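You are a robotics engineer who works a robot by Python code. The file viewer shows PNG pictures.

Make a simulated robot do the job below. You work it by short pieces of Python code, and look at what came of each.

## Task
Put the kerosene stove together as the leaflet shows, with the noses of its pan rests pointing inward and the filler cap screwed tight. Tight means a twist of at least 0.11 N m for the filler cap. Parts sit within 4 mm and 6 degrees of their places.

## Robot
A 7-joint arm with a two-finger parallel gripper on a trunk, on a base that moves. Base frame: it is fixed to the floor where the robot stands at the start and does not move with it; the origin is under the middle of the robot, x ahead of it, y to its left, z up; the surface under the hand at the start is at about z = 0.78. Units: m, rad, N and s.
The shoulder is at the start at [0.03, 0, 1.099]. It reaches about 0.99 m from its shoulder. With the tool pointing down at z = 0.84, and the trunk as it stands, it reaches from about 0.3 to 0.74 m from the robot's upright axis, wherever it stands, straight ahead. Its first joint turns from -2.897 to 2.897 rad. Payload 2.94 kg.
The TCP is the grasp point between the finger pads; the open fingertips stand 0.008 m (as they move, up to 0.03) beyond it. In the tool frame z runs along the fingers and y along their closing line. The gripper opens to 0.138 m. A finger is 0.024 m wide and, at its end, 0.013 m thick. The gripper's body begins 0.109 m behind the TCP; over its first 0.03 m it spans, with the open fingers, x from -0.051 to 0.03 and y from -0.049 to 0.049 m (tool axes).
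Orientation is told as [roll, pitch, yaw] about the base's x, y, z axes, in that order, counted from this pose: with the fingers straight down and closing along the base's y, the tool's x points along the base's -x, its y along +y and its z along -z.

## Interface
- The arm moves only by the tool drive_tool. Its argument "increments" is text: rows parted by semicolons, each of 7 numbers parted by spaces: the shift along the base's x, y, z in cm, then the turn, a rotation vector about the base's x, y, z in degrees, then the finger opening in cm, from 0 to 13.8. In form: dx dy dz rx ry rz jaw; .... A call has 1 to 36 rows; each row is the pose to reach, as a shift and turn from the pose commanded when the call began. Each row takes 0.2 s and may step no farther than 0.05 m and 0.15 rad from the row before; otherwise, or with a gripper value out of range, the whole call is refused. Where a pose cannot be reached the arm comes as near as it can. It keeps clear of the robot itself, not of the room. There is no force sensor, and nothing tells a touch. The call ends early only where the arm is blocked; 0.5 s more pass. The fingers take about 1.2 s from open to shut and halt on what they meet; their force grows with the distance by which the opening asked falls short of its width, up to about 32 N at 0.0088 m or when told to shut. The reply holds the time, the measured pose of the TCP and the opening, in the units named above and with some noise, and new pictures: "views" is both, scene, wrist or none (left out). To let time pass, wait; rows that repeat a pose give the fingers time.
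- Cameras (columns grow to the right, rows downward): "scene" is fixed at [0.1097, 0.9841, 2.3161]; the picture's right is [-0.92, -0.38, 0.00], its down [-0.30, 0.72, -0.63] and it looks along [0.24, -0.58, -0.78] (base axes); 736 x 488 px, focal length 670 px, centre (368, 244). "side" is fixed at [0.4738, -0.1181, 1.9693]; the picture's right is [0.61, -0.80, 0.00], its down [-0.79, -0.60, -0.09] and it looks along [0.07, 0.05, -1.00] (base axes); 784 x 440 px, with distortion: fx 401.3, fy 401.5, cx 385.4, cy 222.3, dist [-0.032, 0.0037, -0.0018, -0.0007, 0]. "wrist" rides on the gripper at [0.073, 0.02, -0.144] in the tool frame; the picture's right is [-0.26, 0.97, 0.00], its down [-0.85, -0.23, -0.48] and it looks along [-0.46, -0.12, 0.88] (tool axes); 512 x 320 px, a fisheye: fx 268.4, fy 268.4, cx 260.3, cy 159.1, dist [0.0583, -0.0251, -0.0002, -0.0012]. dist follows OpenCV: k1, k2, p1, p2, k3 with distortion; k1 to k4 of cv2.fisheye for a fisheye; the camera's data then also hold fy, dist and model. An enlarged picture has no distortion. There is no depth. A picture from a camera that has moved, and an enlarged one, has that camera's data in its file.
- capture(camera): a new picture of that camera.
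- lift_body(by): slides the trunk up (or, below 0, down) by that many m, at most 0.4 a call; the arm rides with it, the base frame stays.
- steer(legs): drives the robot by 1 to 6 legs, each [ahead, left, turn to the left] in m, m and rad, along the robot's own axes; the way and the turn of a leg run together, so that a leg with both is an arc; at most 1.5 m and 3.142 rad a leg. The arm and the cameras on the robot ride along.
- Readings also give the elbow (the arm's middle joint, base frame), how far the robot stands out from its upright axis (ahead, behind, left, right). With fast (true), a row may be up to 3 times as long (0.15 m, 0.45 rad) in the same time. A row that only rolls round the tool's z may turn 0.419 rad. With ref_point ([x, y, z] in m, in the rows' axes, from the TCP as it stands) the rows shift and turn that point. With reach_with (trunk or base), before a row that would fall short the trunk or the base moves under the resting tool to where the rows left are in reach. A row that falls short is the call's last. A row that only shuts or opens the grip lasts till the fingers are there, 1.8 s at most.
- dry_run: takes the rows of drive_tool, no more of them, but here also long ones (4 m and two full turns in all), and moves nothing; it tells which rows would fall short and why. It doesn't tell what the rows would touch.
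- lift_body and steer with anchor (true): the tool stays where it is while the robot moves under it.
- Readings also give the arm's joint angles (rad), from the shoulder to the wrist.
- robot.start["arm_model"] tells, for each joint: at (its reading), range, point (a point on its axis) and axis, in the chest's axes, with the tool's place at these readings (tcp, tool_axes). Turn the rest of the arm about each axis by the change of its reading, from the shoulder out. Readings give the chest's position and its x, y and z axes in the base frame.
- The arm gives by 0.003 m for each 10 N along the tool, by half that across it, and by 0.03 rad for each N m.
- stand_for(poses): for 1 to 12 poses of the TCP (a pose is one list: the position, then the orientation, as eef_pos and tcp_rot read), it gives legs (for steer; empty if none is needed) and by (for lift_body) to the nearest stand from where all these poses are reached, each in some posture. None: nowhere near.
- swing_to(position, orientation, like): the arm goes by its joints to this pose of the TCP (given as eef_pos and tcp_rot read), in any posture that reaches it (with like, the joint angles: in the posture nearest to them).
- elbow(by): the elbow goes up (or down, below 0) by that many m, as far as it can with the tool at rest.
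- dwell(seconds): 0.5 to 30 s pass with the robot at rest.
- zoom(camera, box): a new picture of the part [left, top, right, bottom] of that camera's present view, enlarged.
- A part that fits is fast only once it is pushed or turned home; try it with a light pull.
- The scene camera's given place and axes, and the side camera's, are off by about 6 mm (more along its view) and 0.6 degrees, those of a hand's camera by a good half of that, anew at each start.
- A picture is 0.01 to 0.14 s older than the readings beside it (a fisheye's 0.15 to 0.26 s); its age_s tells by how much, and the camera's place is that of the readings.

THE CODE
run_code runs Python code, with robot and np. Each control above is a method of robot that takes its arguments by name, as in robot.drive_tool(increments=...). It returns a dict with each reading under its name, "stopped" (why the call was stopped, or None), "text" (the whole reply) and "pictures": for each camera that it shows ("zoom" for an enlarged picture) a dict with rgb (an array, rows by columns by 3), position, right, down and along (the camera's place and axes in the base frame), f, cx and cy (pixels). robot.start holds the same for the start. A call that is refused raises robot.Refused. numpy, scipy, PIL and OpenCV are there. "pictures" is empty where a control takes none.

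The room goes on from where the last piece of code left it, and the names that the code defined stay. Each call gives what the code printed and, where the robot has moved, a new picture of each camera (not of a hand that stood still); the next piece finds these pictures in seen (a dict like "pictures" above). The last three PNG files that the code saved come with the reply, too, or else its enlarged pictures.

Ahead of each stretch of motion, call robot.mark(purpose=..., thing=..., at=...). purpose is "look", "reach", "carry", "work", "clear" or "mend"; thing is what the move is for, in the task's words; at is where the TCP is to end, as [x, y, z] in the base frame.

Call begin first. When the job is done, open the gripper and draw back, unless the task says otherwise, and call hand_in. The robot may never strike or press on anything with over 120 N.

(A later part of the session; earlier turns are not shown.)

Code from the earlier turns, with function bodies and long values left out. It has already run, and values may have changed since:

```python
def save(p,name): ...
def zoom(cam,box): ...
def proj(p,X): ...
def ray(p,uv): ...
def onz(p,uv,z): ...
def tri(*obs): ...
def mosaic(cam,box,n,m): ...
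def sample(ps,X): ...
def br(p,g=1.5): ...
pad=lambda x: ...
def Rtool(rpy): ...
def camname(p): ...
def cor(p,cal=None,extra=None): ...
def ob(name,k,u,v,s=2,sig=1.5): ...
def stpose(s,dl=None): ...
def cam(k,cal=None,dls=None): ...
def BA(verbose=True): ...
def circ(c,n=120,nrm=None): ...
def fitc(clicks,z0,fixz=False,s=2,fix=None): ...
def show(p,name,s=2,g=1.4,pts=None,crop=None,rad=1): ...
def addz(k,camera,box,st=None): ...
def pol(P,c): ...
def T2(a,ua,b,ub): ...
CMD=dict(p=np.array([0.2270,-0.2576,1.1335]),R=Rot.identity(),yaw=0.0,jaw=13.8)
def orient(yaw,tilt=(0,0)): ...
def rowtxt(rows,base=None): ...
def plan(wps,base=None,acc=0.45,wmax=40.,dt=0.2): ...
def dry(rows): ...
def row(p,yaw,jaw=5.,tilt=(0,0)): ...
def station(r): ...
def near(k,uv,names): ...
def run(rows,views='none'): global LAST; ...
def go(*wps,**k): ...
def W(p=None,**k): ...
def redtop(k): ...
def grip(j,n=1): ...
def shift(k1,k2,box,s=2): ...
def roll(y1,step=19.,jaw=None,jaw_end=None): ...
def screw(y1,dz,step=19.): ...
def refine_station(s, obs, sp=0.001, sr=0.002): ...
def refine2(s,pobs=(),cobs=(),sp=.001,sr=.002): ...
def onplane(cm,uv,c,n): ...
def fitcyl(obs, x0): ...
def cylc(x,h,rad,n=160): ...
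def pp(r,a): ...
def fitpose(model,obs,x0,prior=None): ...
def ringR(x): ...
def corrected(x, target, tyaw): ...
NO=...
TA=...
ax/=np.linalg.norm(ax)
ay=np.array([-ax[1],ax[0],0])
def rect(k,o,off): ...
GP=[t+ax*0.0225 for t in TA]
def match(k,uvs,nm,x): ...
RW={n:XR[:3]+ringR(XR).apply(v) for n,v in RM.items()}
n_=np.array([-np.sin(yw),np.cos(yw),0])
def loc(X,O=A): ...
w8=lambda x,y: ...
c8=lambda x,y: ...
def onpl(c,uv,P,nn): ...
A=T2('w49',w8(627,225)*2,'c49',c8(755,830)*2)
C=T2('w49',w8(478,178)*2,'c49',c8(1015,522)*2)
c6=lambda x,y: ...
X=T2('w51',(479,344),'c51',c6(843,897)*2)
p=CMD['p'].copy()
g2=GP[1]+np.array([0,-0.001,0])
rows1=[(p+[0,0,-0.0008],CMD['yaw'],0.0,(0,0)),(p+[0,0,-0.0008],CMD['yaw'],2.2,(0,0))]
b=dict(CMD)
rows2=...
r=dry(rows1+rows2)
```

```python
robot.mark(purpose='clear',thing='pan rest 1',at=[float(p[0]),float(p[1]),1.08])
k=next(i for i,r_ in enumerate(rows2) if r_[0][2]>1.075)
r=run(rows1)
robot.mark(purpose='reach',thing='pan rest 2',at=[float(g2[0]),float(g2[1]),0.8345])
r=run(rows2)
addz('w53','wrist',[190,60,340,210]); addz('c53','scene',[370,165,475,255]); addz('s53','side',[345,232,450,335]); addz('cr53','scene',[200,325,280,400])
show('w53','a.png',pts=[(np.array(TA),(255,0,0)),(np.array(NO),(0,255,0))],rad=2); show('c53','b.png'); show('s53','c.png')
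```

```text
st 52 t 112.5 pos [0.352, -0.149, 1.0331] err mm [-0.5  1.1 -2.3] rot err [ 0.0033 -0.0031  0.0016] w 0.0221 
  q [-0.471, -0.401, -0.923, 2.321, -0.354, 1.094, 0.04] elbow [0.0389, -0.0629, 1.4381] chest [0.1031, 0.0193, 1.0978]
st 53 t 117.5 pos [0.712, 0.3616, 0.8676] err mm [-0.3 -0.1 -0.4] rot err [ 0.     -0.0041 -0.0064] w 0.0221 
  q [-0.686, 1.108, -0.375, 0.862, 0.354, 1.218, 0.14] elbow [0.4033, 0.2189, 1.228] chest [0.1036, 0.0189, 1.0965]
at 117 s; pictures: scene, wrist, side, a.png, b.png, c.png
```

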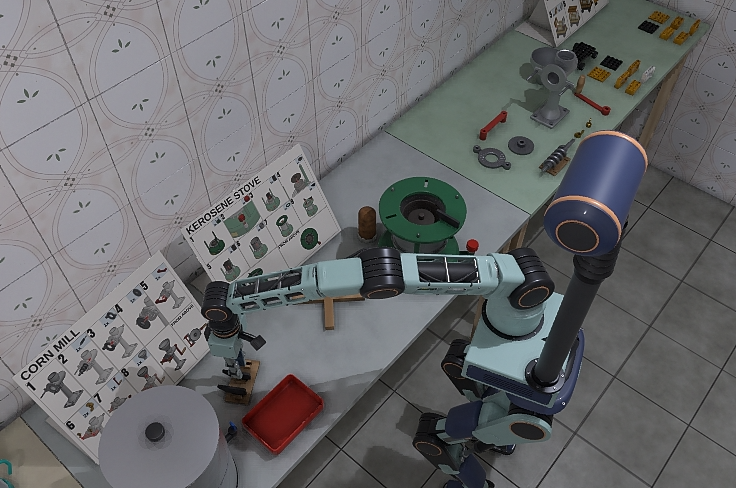

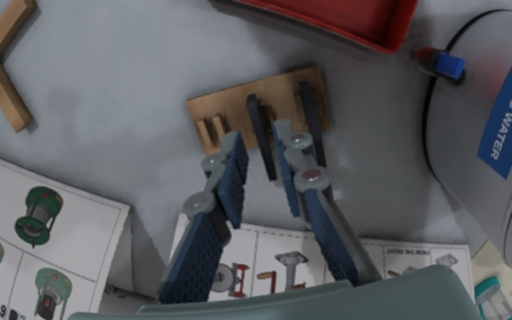

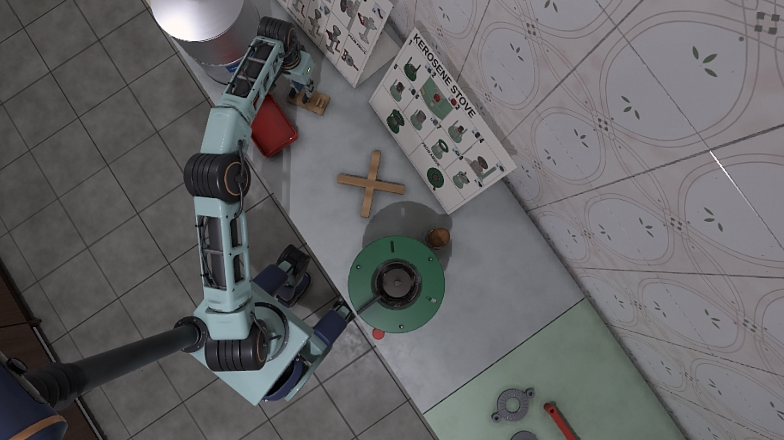

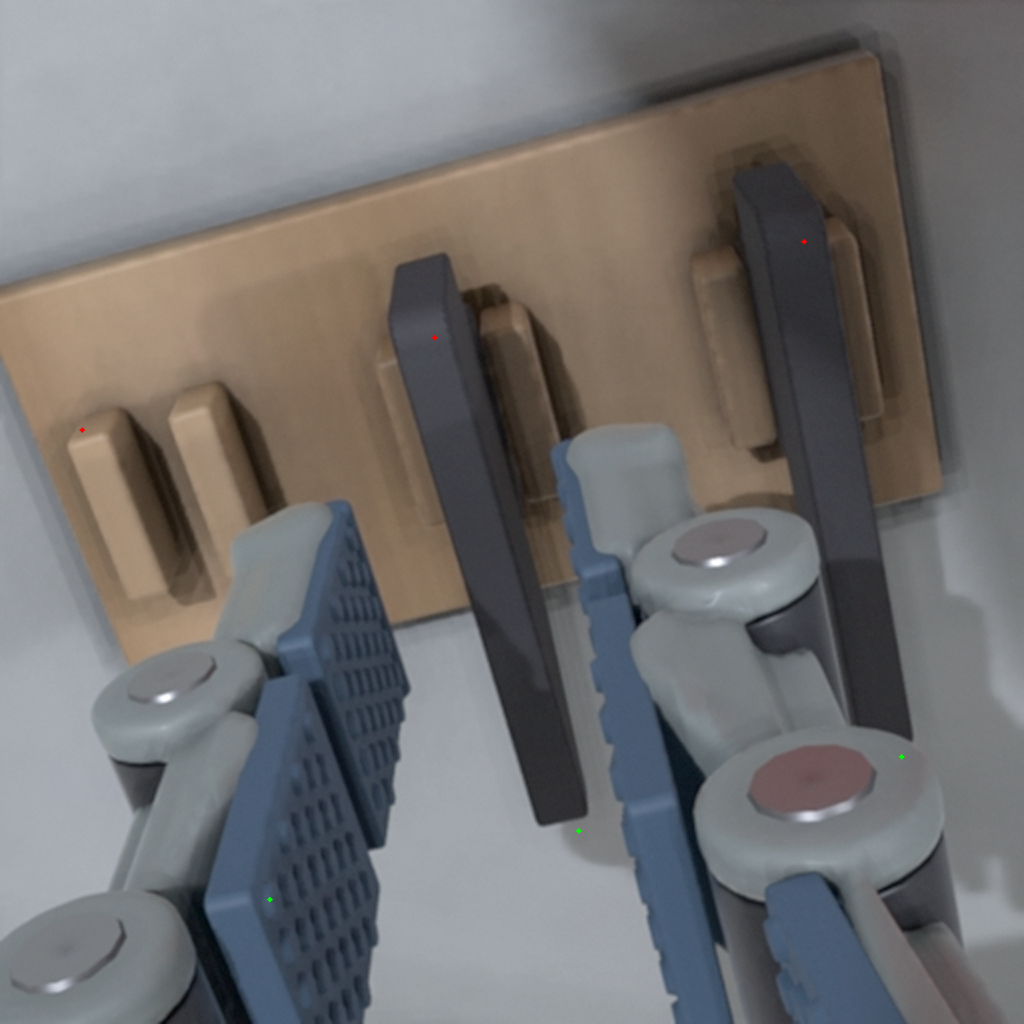

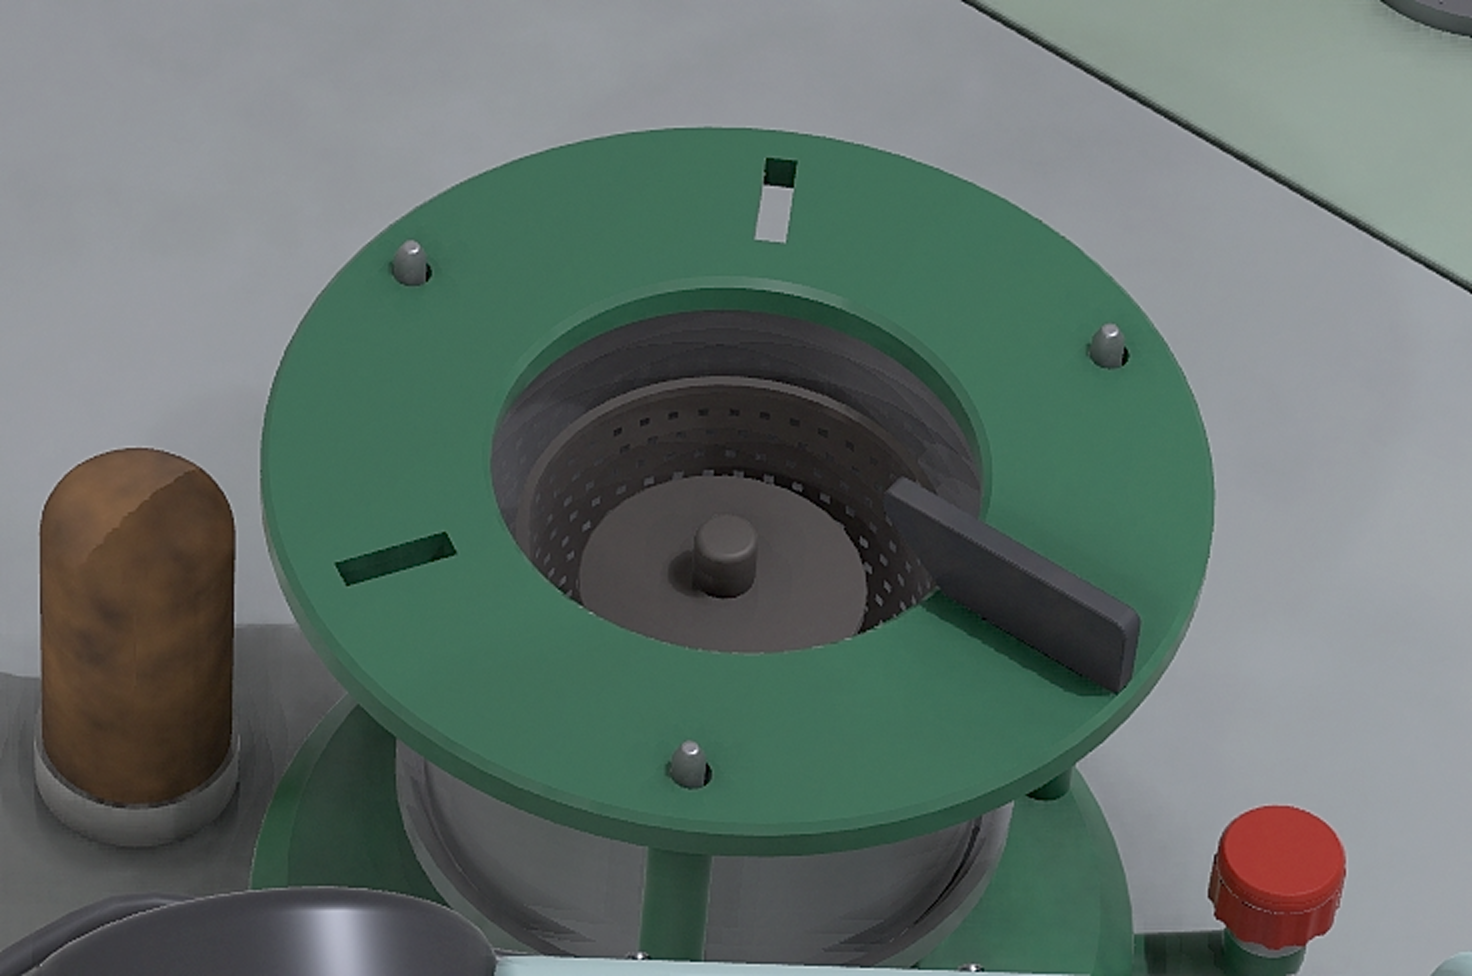

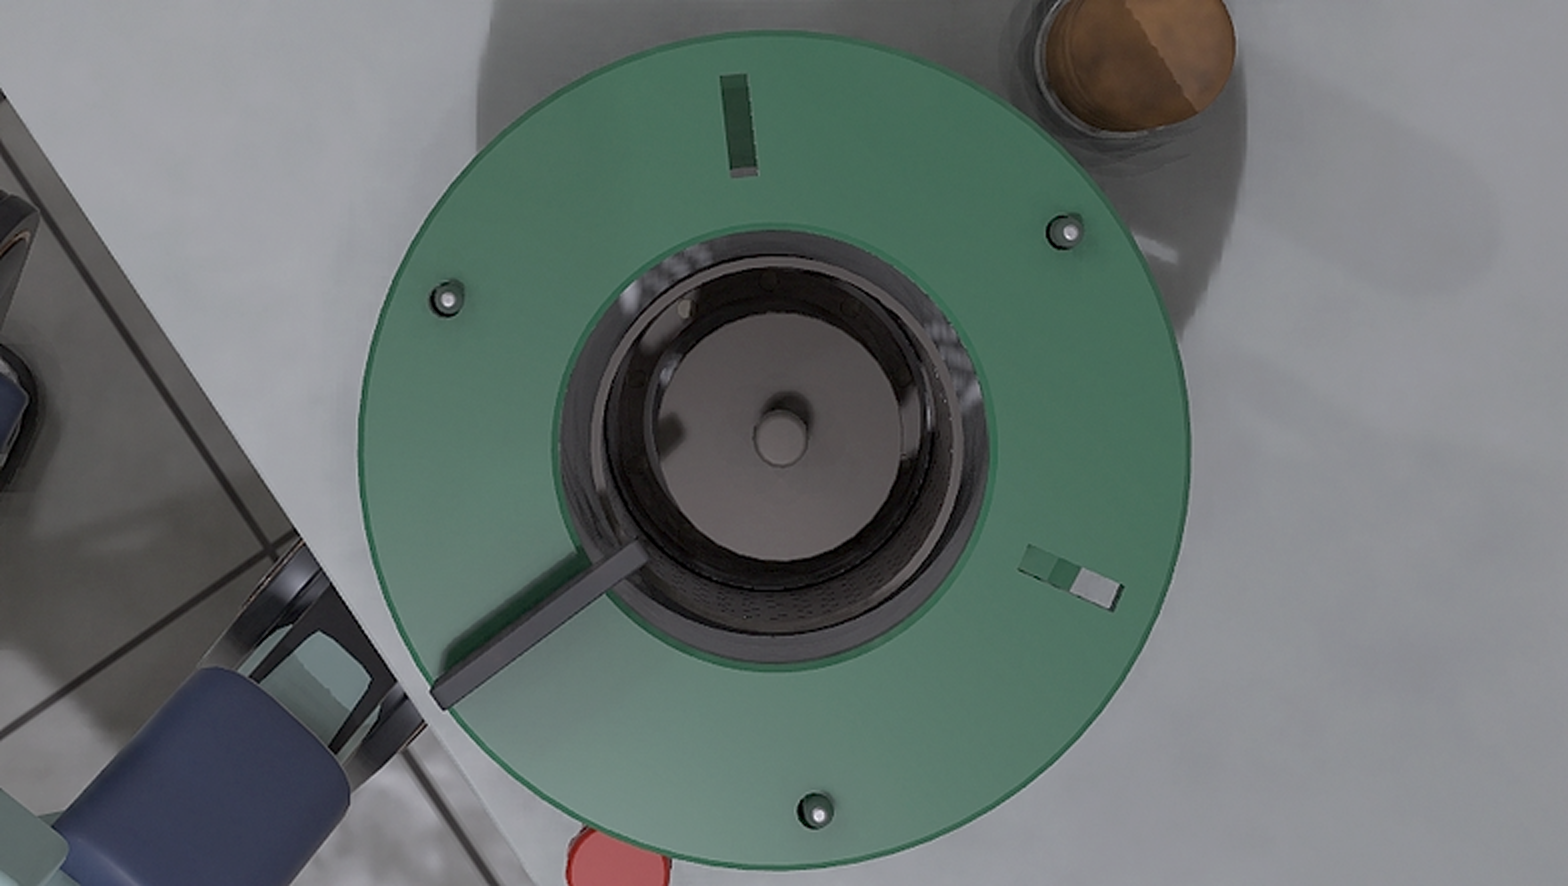

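```python
cw=cam('w53')
tb=[onz(cw,np.array(a)/2,0.8007) for a in [(396,266),(445,253)]]
no=[onz(cw,np.array(a)/2,0.8235) for a in [(538,826),(587,816)]]
P,R=stpose(53); print(P)
for X in tb+no: print(np.round([(X-P)@ax*1e3,(X-P)@ay*1e3,(X-P)[2]*1e3],2))
# in-hand tail of rest 1
P49,R49=stpose(49); print('rest1 in hand tail +y corner',np.round(R49.T@(C-P49)*1e3,2))
# slots now
s1c=[onz(cam('c53'),np.array(a)/2,1.0044) for a in [(766,157),(798,159),(786,243),(754,240)]]
s1s=[onz(cam('s53'),np.array(a)/2,1.0044) for a in [(1126,585),(1115,612),(1017,570),(1029,544)]]
s3c=[onz(cam('c53'),np.array(a)/2,1.0044) for a in [(335,564),(347,587),(457,553),(446,531)]]
s3s=[onz(cam('s53'),np.array(a)/2,1.0044) for a in [(719,75),(747,73),(759,176),(731,179)]]
print(np.mean(s1c,0),np.mean(s1s,0),RW['s1']); print(np.mean(s3c,0),np.mean(s3s,0),RW['s3'])
show('cr53','a.png')
```

```text
[0.712  0.3616 0.8676]
[-25.53  -3.48 -66.9 ]
[-25.46   2.79 -66.9 ]
[ 44.1   -4.17 -44.1 ]
[ 44.3    2.35 -44.1 ]
rest1 in hand tail +y corner [23.03  3.19 34.1 ]
[ 0.4595 -0.263   1.0044] [ 0.4599 -0.2626  1.0044] [ 0.4595 -0.2633  1.0046]
[ 0.5034 -0.1137  1.0044] [ 0.5034 -0.1135  1.0044] [ 0.5037 -0.1145  1.0045]
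at 117 s; pictures: a.png
```

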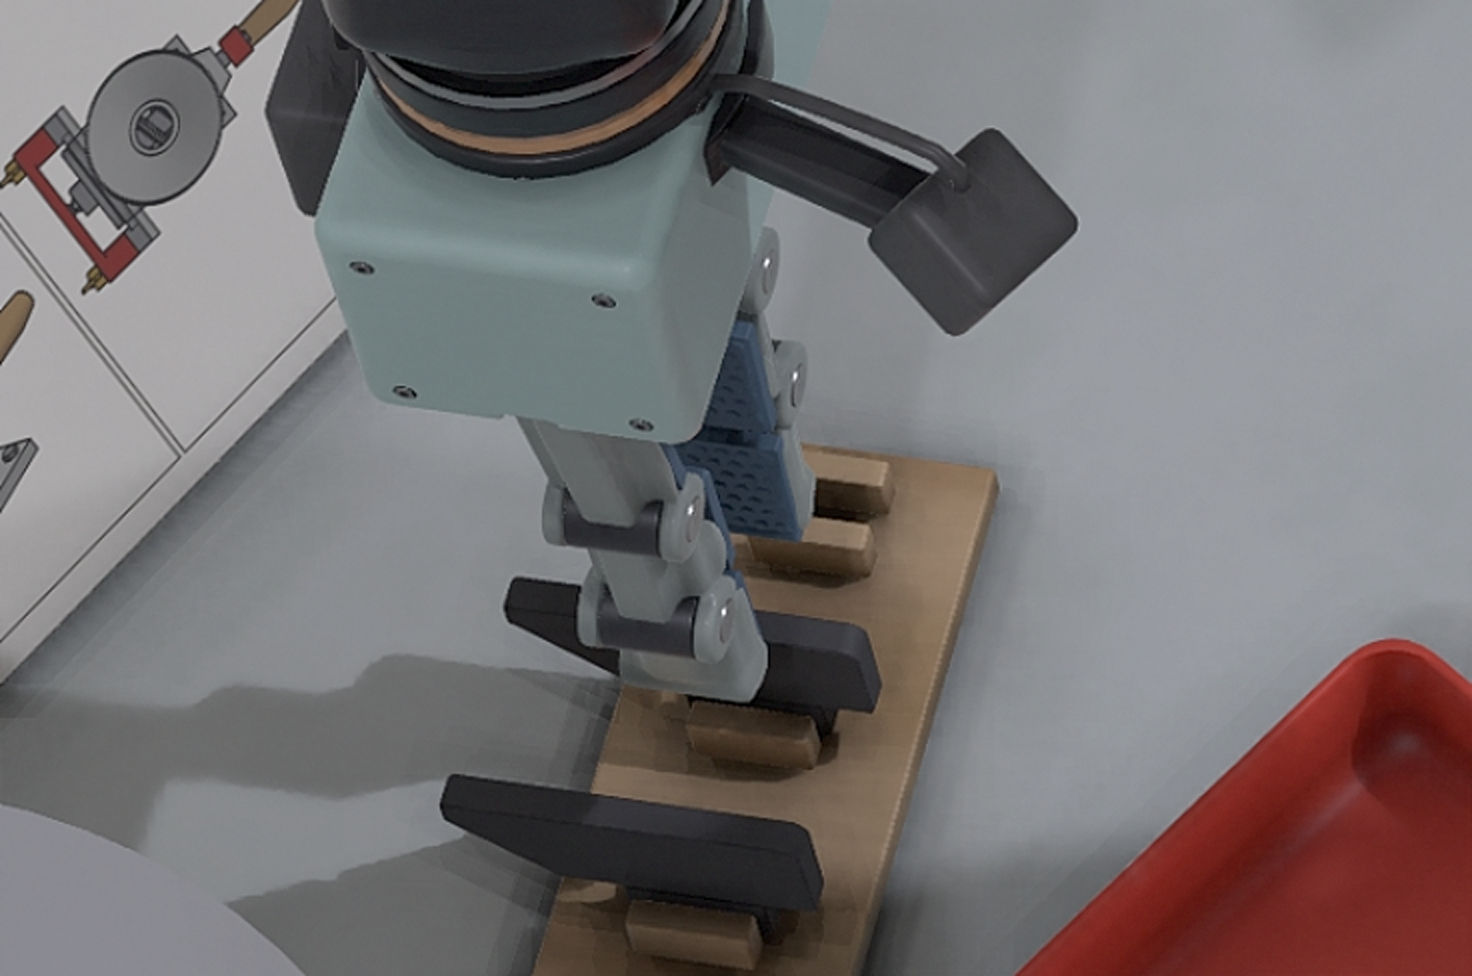

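```python
g=CMD['p']-0.0023*ax-0.0004*ay; g[2]=0.8345
S1=np.array([0.4597,-0.2628,1.0044]); S3=np.array([0.5034,-0.1136,1.0044])
rowsA=plan([W(g,v=0.06)]); rowsA.append((g,CMD['yaw'],0.0,(0,0)))
b=dict(CMD); b.update(p=g,jaw=0.0)
rowsB=plan([W([g[0],g[1],0.865],v=0.05,r=0.005),W([g[0],g[1],0.99],r=0.06),W([0.54,0.0,1.105],yaw=65,r=0.08),W([S1[0],S1[1],1.105],yaw=103.47,r=0.03),W([S1[0],S1[1],1.058],v=0.08)],base=b)
print(len(rowsA),len(rowsB)); r=dry(rowsA+rowsB); print(r['text'][:300])
if 'every row' in r['text']:
    r=run(rowsA)
    if 0.0055<r['gripper_width']<0.008:
        robot.mark(purpose='carry',thing='pan rest 2',at=[float(S1[0]),float(S1[1]),1.037])
        r=run(rowsB)
        addz('w55','wrist',[200,70,320,190]); addz('w55w','wrist',[120,20,400,300]); addz('c55','scene',[395,150,465,210]); addz('s55','side',[345,232,450,335])
        show('w55','a.png'); show('c55','b.png'); show('s55','c.png')
```

```text
5 26
every row is in reach
every row is in reach
st 54 t 119.3 pos [0.7095, 0.3613, 0.832] err mm [-0.7  0.6 -2.5] rot err [-0.0012 -0.0034  0.0046] w 0.0072 
  q [-0.689, 1.14, -0.361, 0.899, 0.356, 1.15, 0.127] elbow [0.4, 0.2255, 1.2203] chest [0.1036, 0.019, 1.0965]
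st 55 t 125.0 pos [0.4587, -0.2619, 1.0581] err mm [-1.   0.9  0.1] rot err [-0.0017 -0.0014 -0.0049] w 0.0069 
  q [0.08, 0.23, -0.726, 1.824, 0.166, 1.147, -2.667] elbow [0.2366, -0.0091, 1.4449] chest [0.1022, 0.019, 1.0989]
at 125 s; pictures: scene, wrist, side, a.png, b.png, c.png
```

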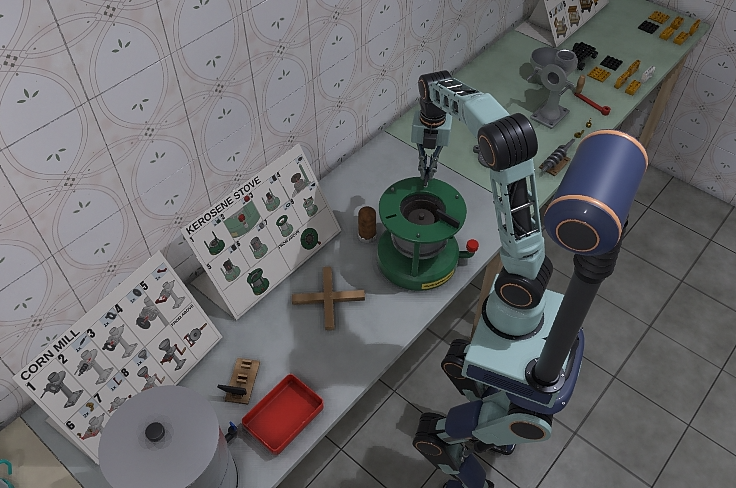

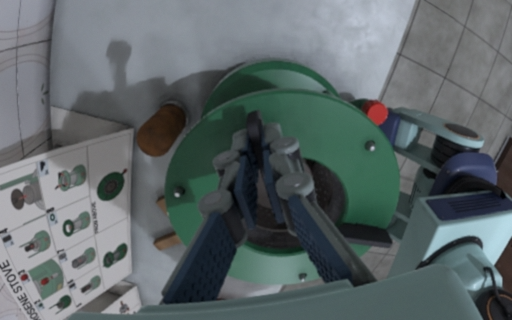

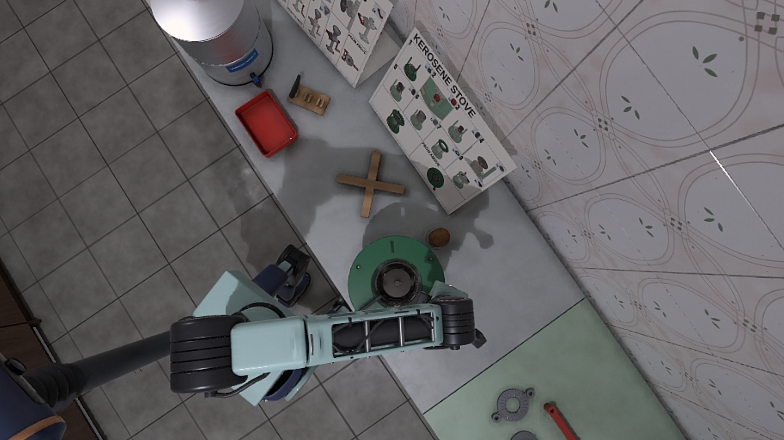

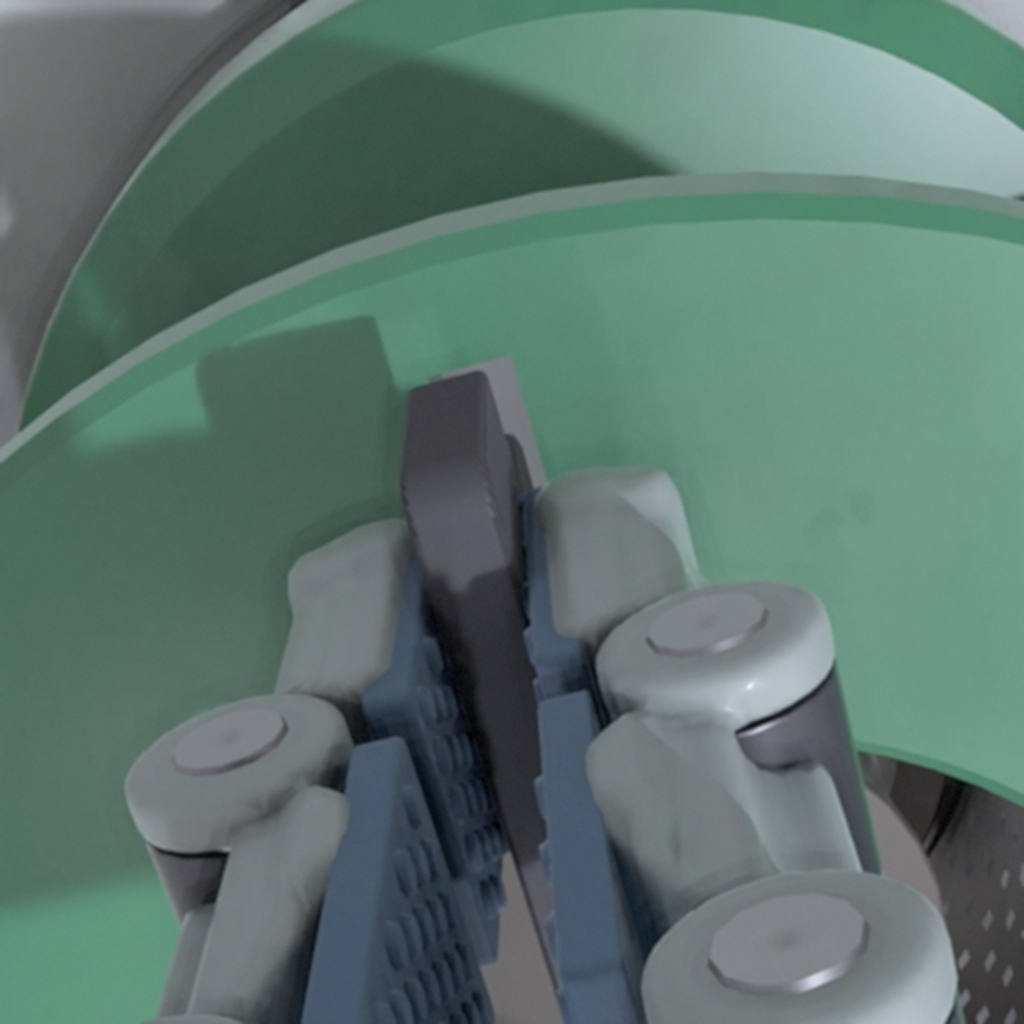

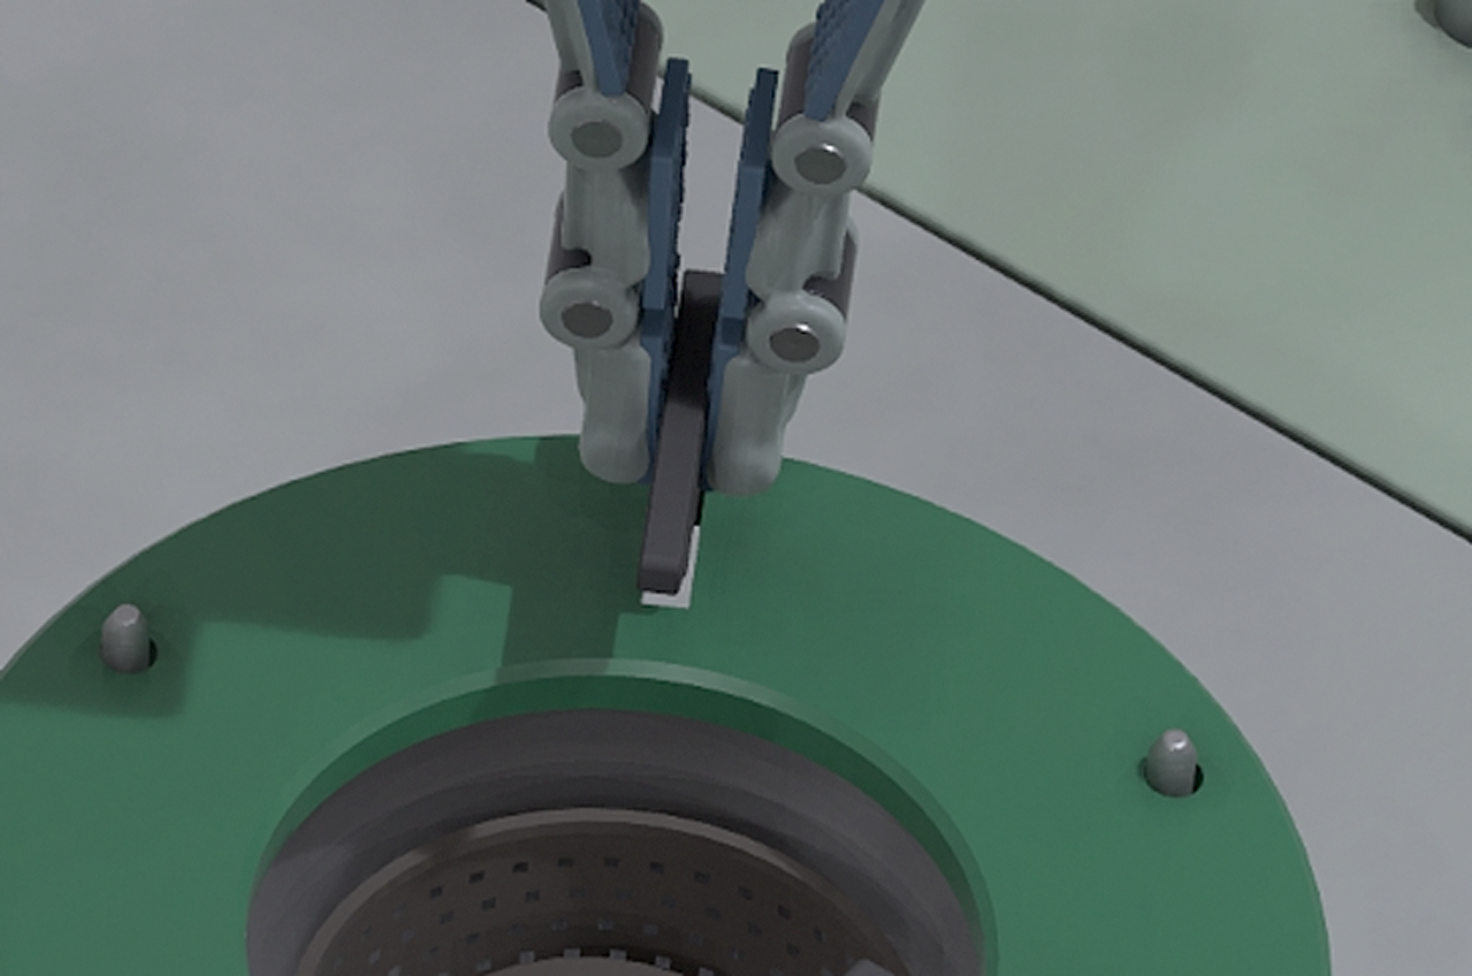

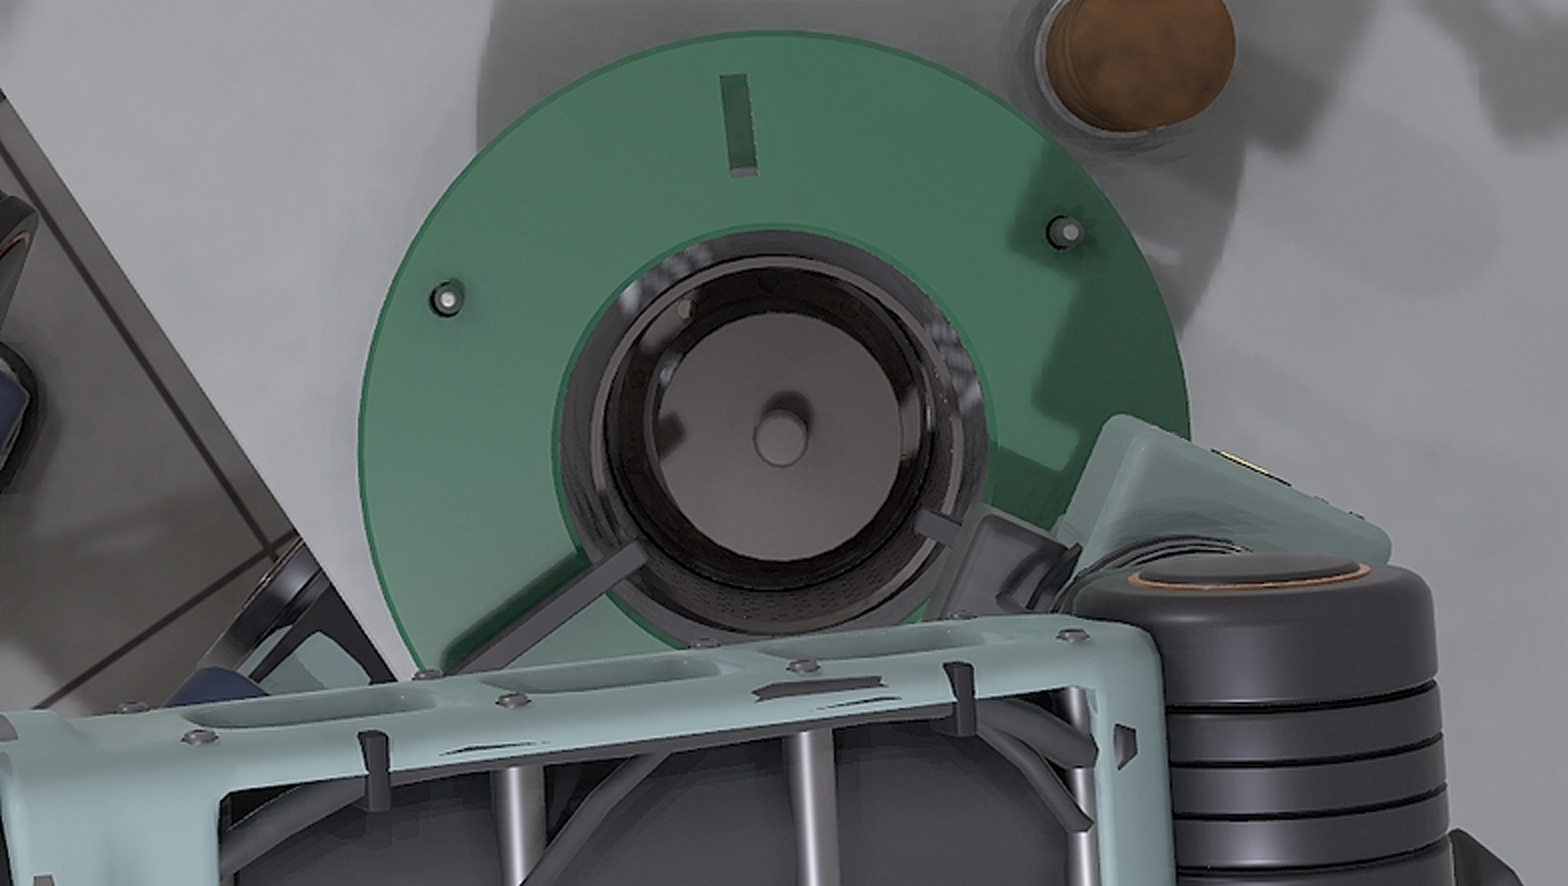

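```python
show('w55','a.png',s=8,g=1.6,crop=[180,150,300,270])
show('c55','b.png',s=6,g=2.0,crop=[280,120,420,320])
show('s55','c.png',s=10,g=2.2,crop=[430,230,510,300])
```

```text
at 125 s; pictures: a.png, b.png, c.png
```

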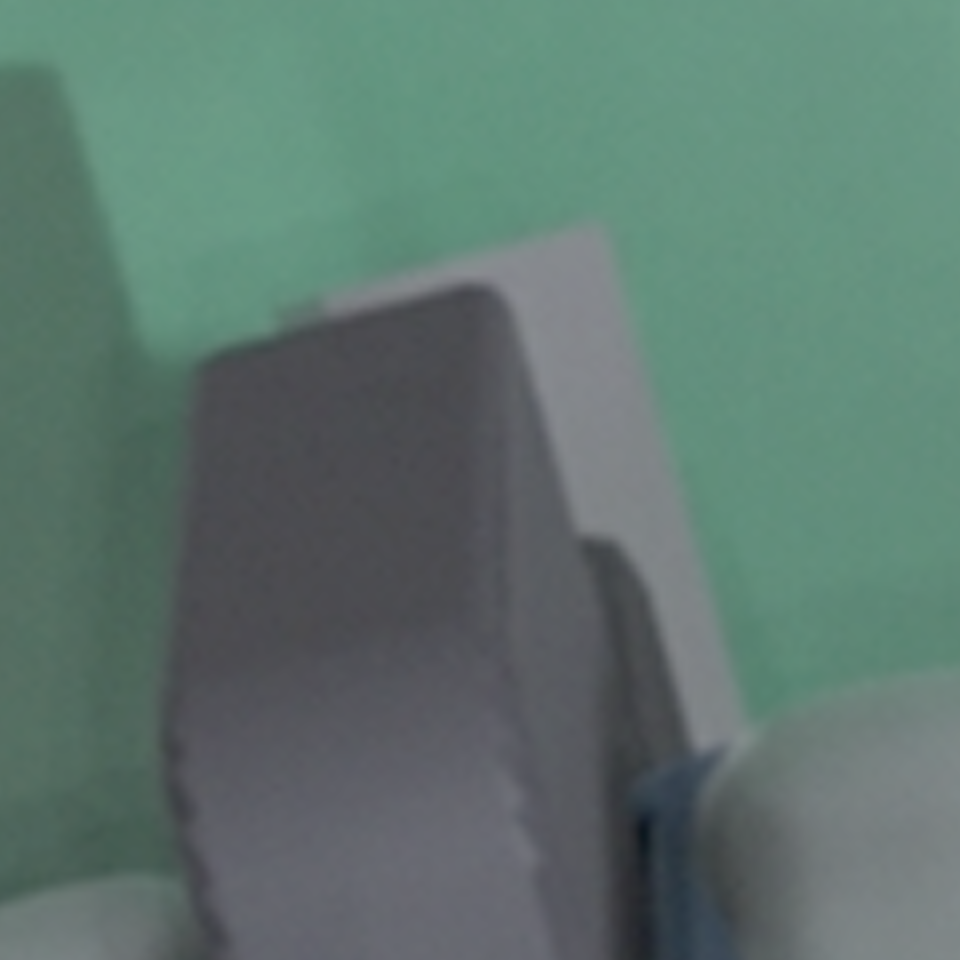

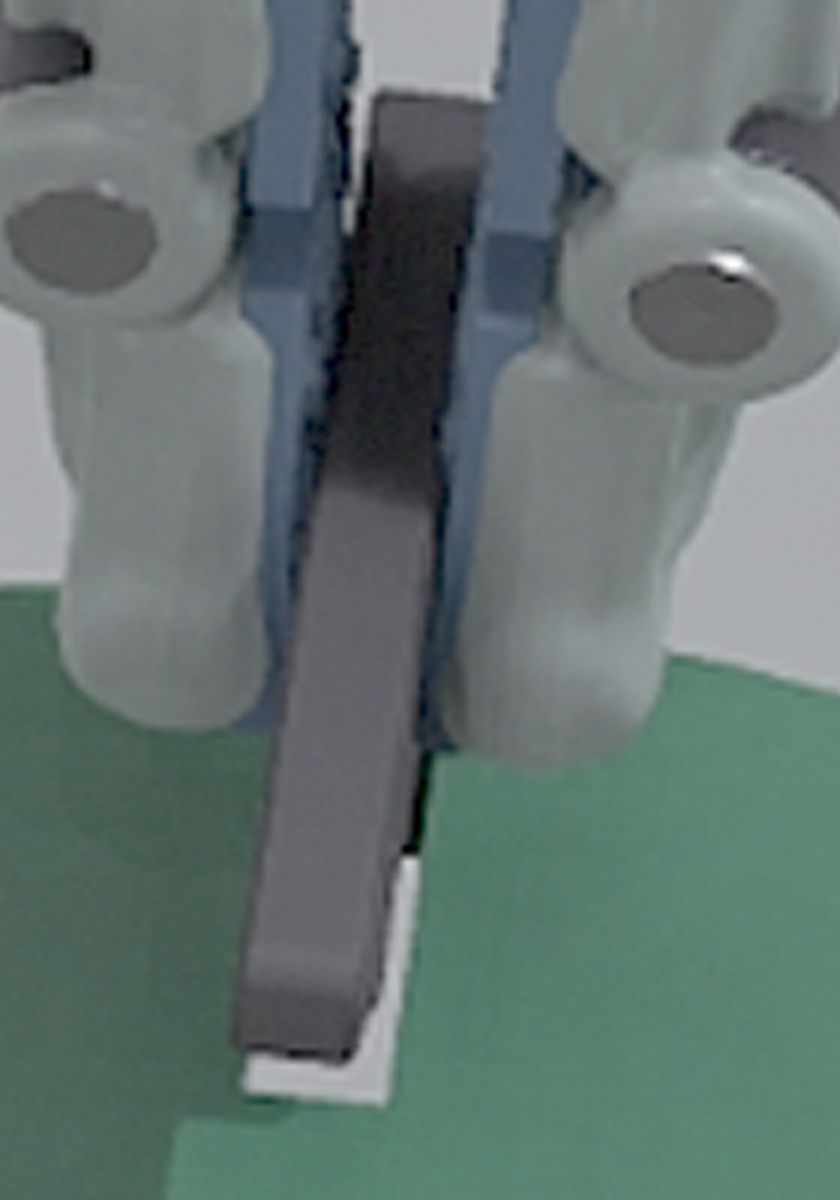

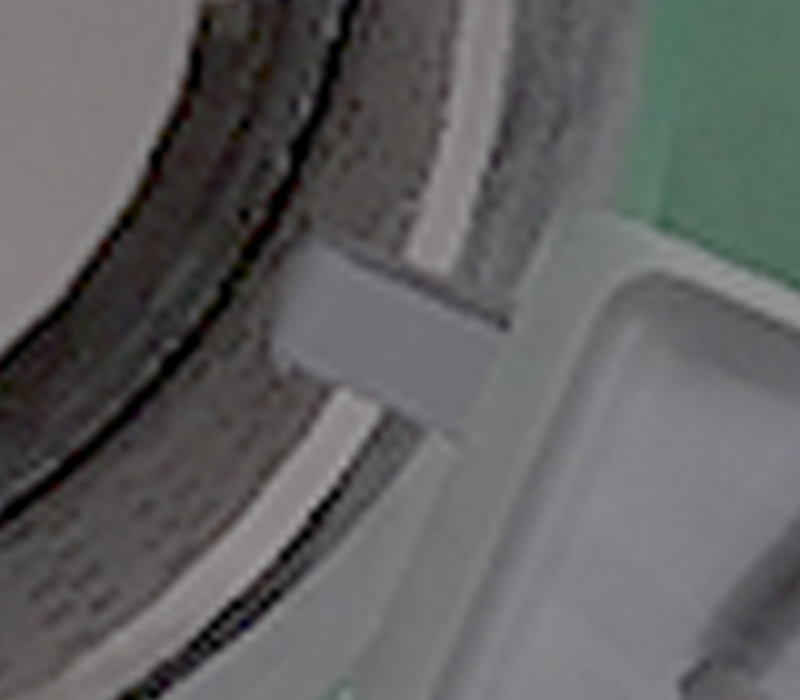

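```python
yw=np.radians(103.47); u=np.array([np.cos(yw),np.sin(yw),0]); n_=np.array([-np.sin(yw),np.cos(yw),0])
cc=lambda x,y:np.array([280+x/6,120+y/6]); ss=lambda x,y:np.array([430+x/10,230+y/10])
N2=T2('c55',cc(300,985)*2,'s55',ss(288,292)*2); print('nose top centre rel slot centre',loc(N2,S1))
# rest 1 reference (seated)
N1=T2('c53',(894,485),'s53',(646,549)); u1=np.array([np.cos(np.radians(-16.53)),np.sin(np.radians(-16.53)),0]); print('rest1 nose',N1,(N1-(RW['s2']+[-0.0003,0.0008,0]))@u1)
cw=cam('w55'); 
Aw=onz(cw,w8(603,221),1.0044); Bw=onz(cw,w8(272,310),1.0044); print('slot corners wrist',loc(Aw,S1),loc(Bw,S1),'edge',loc(onz(cw,w8(750,735),1.0044),S1))
for z in (1.023,1.0245,1.026,1.0275):
    print(z,loc(onz(cw,w8(503,280),z),Aw),loc(onz(cw,w8(197,364),z),Aw))
print('slot inner corners scene',loc(onz(cam('c55'),cc(243,1095),1.0044),S1),loc(onz(cam('c55'),cc(388,1107),1.0044),S1))
zt=N2[2]
print('tail top scene',loc(onz(cam('c55'),cc(375,92),zt),S1),'mid left',loc(onz(cam('c55'),cc(273,770),zt),S1),'nose left',loc(onz(cam('c55'),cc(243,960),zt),S1),'nose right',loc(onz(cam('c55'),cc(365,975),zt),S1))
```

```text
[ 0.4481 -0.2142  1.0491] [0.0002 0.0002]
nose top centre rel slot centre [49.93  0.01 44.7 ]
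[ 0.396  -0.1632  1.0265] [0.0003 0.0003]
rest1 nose [ 0.396  -0.1632  1.0265] 0.04556685805760399
slot corners wrist [-14.61   4.61   0.  ] [-14.59  -3.45   0.  ] edge [-1.41  4.63  0.  ]
1.023 [-4.91 -0.79 18.6 ] [-4.86 -7.59 18.6 ]
1.0245 [-5.37 -0.64 20.1 ] [-5.32 -7.39 20.1 ]
1.026 [-5.83 -0.5  21.6 ] [-5.78 -7.18 21.6 ]
1.0275 [-6.28 -0.35 23.1 ] [-6.23 -6.97 23.1 ]
slot inner corners scene [15.08 -3.62  0.  ] [14.69  4.44  0.  ]
tail top scene [-18.99  -3.03  44.7 ] mid left [34.02 -2.97 44.7 ] nose left [48.54 -3.03 44.7 ] nose right [48.58  3.58 44.7 ]
at 125 s; pictures: none, as the robot has not moved
```

```python
p=CMD['p']-0.0030*u-0.0001*n_
r=go(W([p[0],p[1],1.0545],v=0.015,r=0.002),W([p[0],p[1],1.0465],v=0.015))
addz('w56','wrist',[200,70,320,190]); addz('c56','scene',[395,150,465,210]); addz('s56','side',[345,232,450,335])
show('w56','a.png',s=8,g=1.6,crop=[180,150,300,270]); show('c56','b.png')
```

```text
st 56 t 126.2 pos [0.4592, -0.2654, 1.0479] err mm [-1.3  0.3  1.4] rot err [-0.0017 -0.0014 -0.0049] w 0.0069 
  q [0.099, 0.255, -0.721, 1.829, 0.185, 1.124, -2.688] elbow [0.2456, -0.0152, 1.4412] chest [0.1021, 0.0192, 1.0989]
at 126 s; pictures: scene, wrist, side, a.png, b.png
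```

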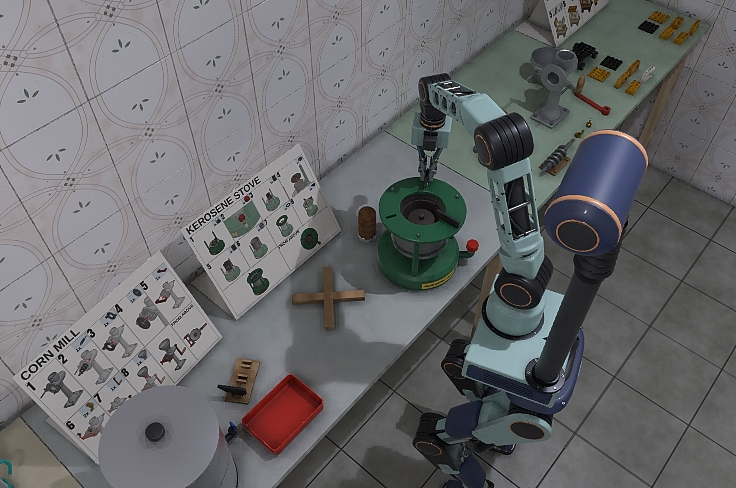

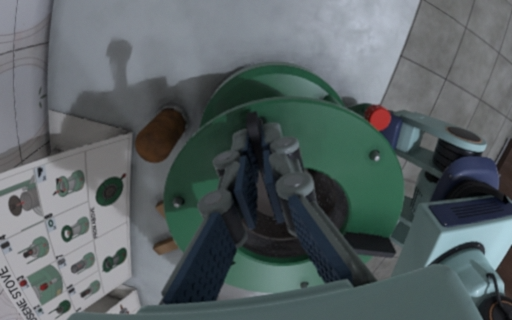

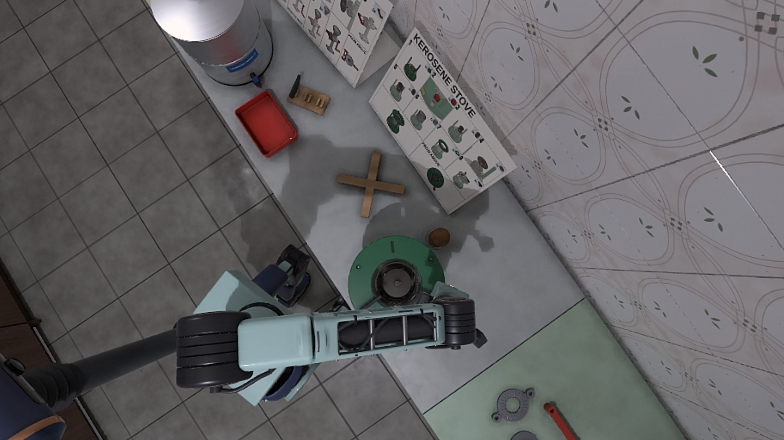

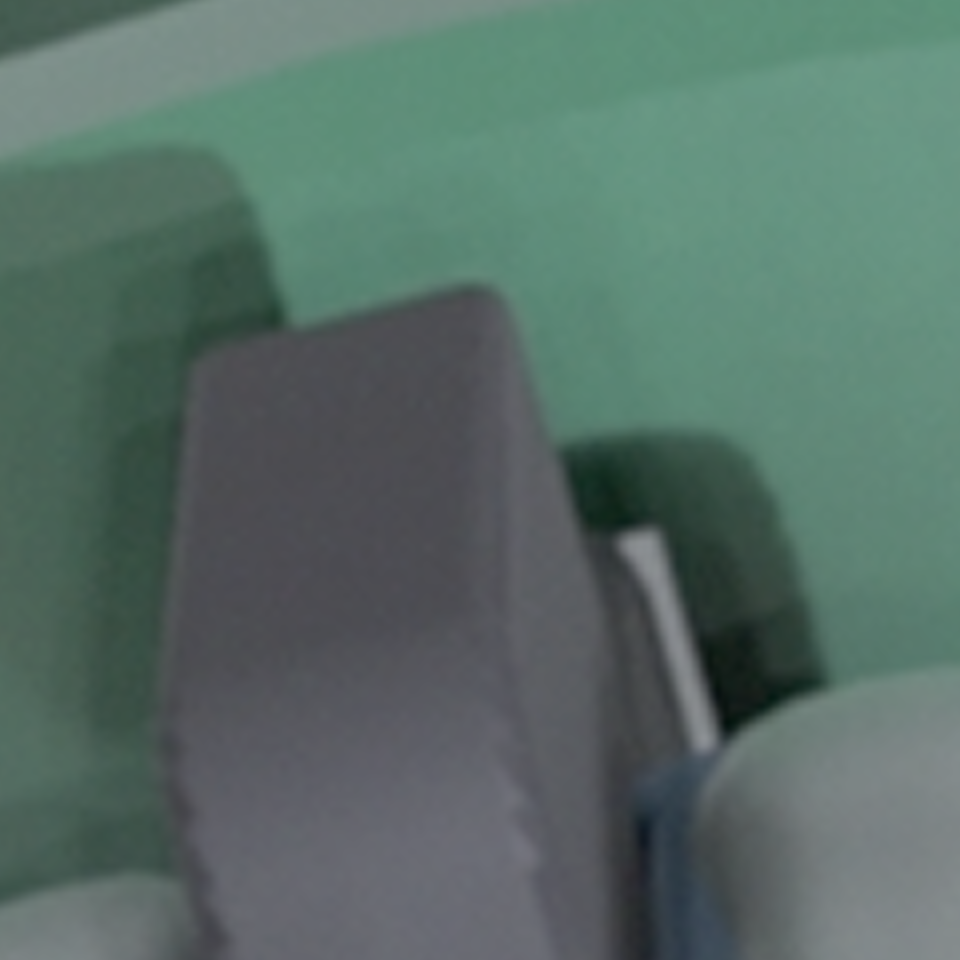

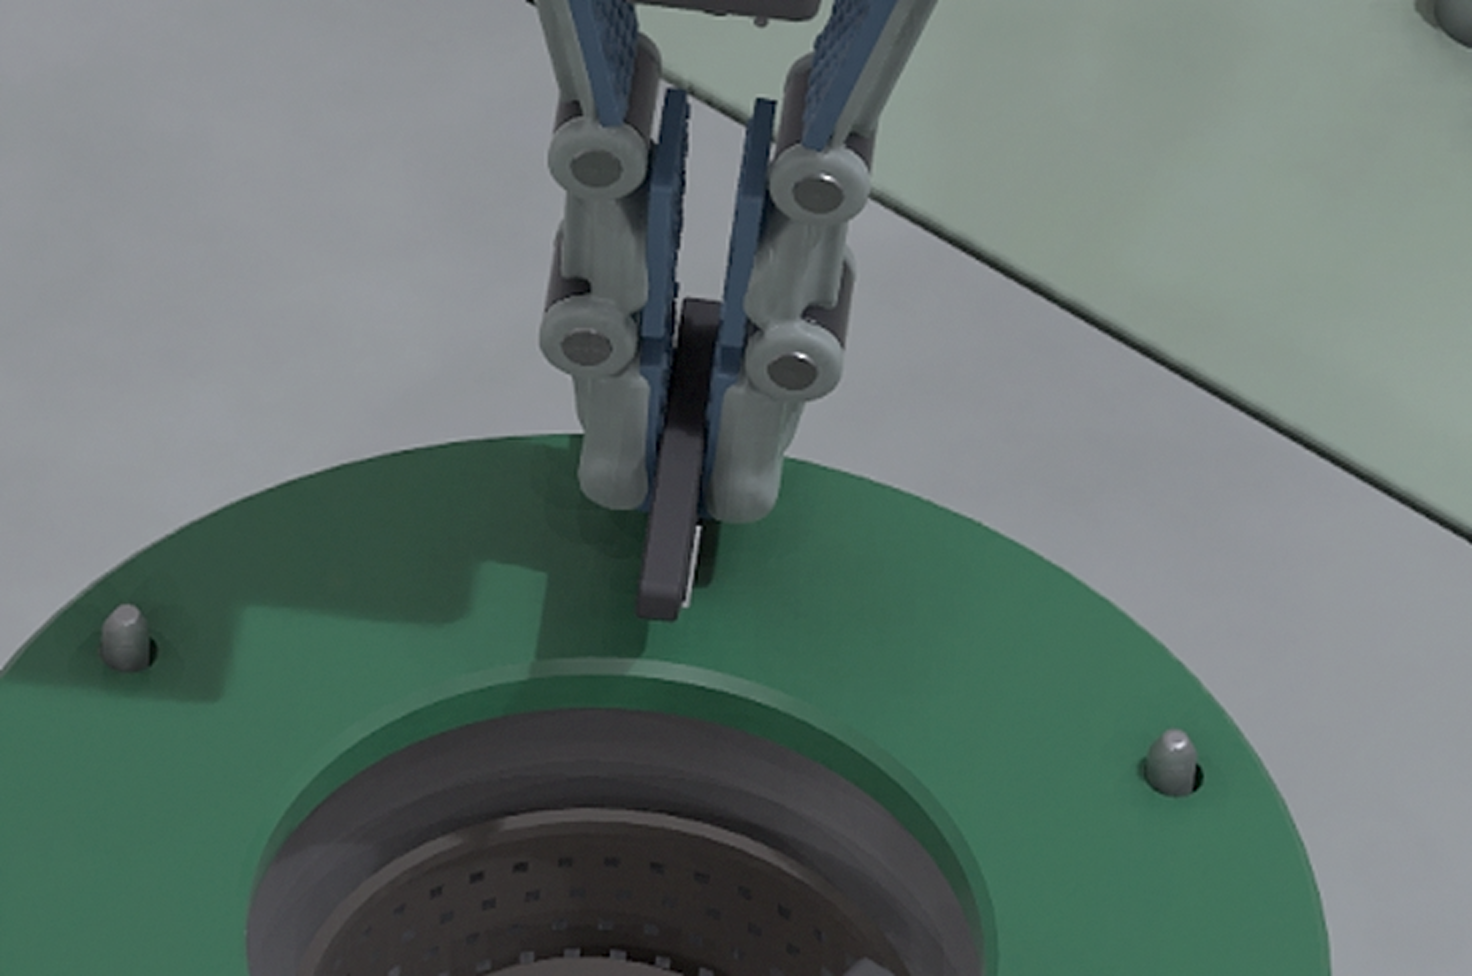

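```python
print(shift('c55','c56',[1140,720,1210,800]),shift('c55','c56',[90,595,160,680]))
sh=shift('c55','c56',[545,265,640,340]); print(sh)
show('c56','b.png',s=6,g=2.0,crop=[280,120,420,320])
show('s56','c.png',s=10,g=2.2,crop=[430,230,510,300])
cw=cam('w56'); Aw=onz(cw,w8(657,526),1.0044); print(loc(Aw,S1))
for z in (1.0155,1.017,1.0185): print(z,loc(onz(cw,w8(503,280),z),Aw),loc(onz(cw,w8(197,364),z),Aw))
```

```text
(array([ 0.06, -0.07], dtype=float32), 0.998) (array([ 0.12, -0.08], dtype=float32), 0.998)
None
[-14.05   5.11   0.  ]
1.0155 [-9.81 -0.69 11.1 ] [-9.76 -7.39 11.1 ]
1.017 [-10.27  -0.54  12.6 ] [-10.22  -7.18  12.6 ]
1.0185 [-10.73  -0.39  14.1 ] [-10.68  -6.98  14.1 ]
at 126 s; pictures: b.png, c.png
```

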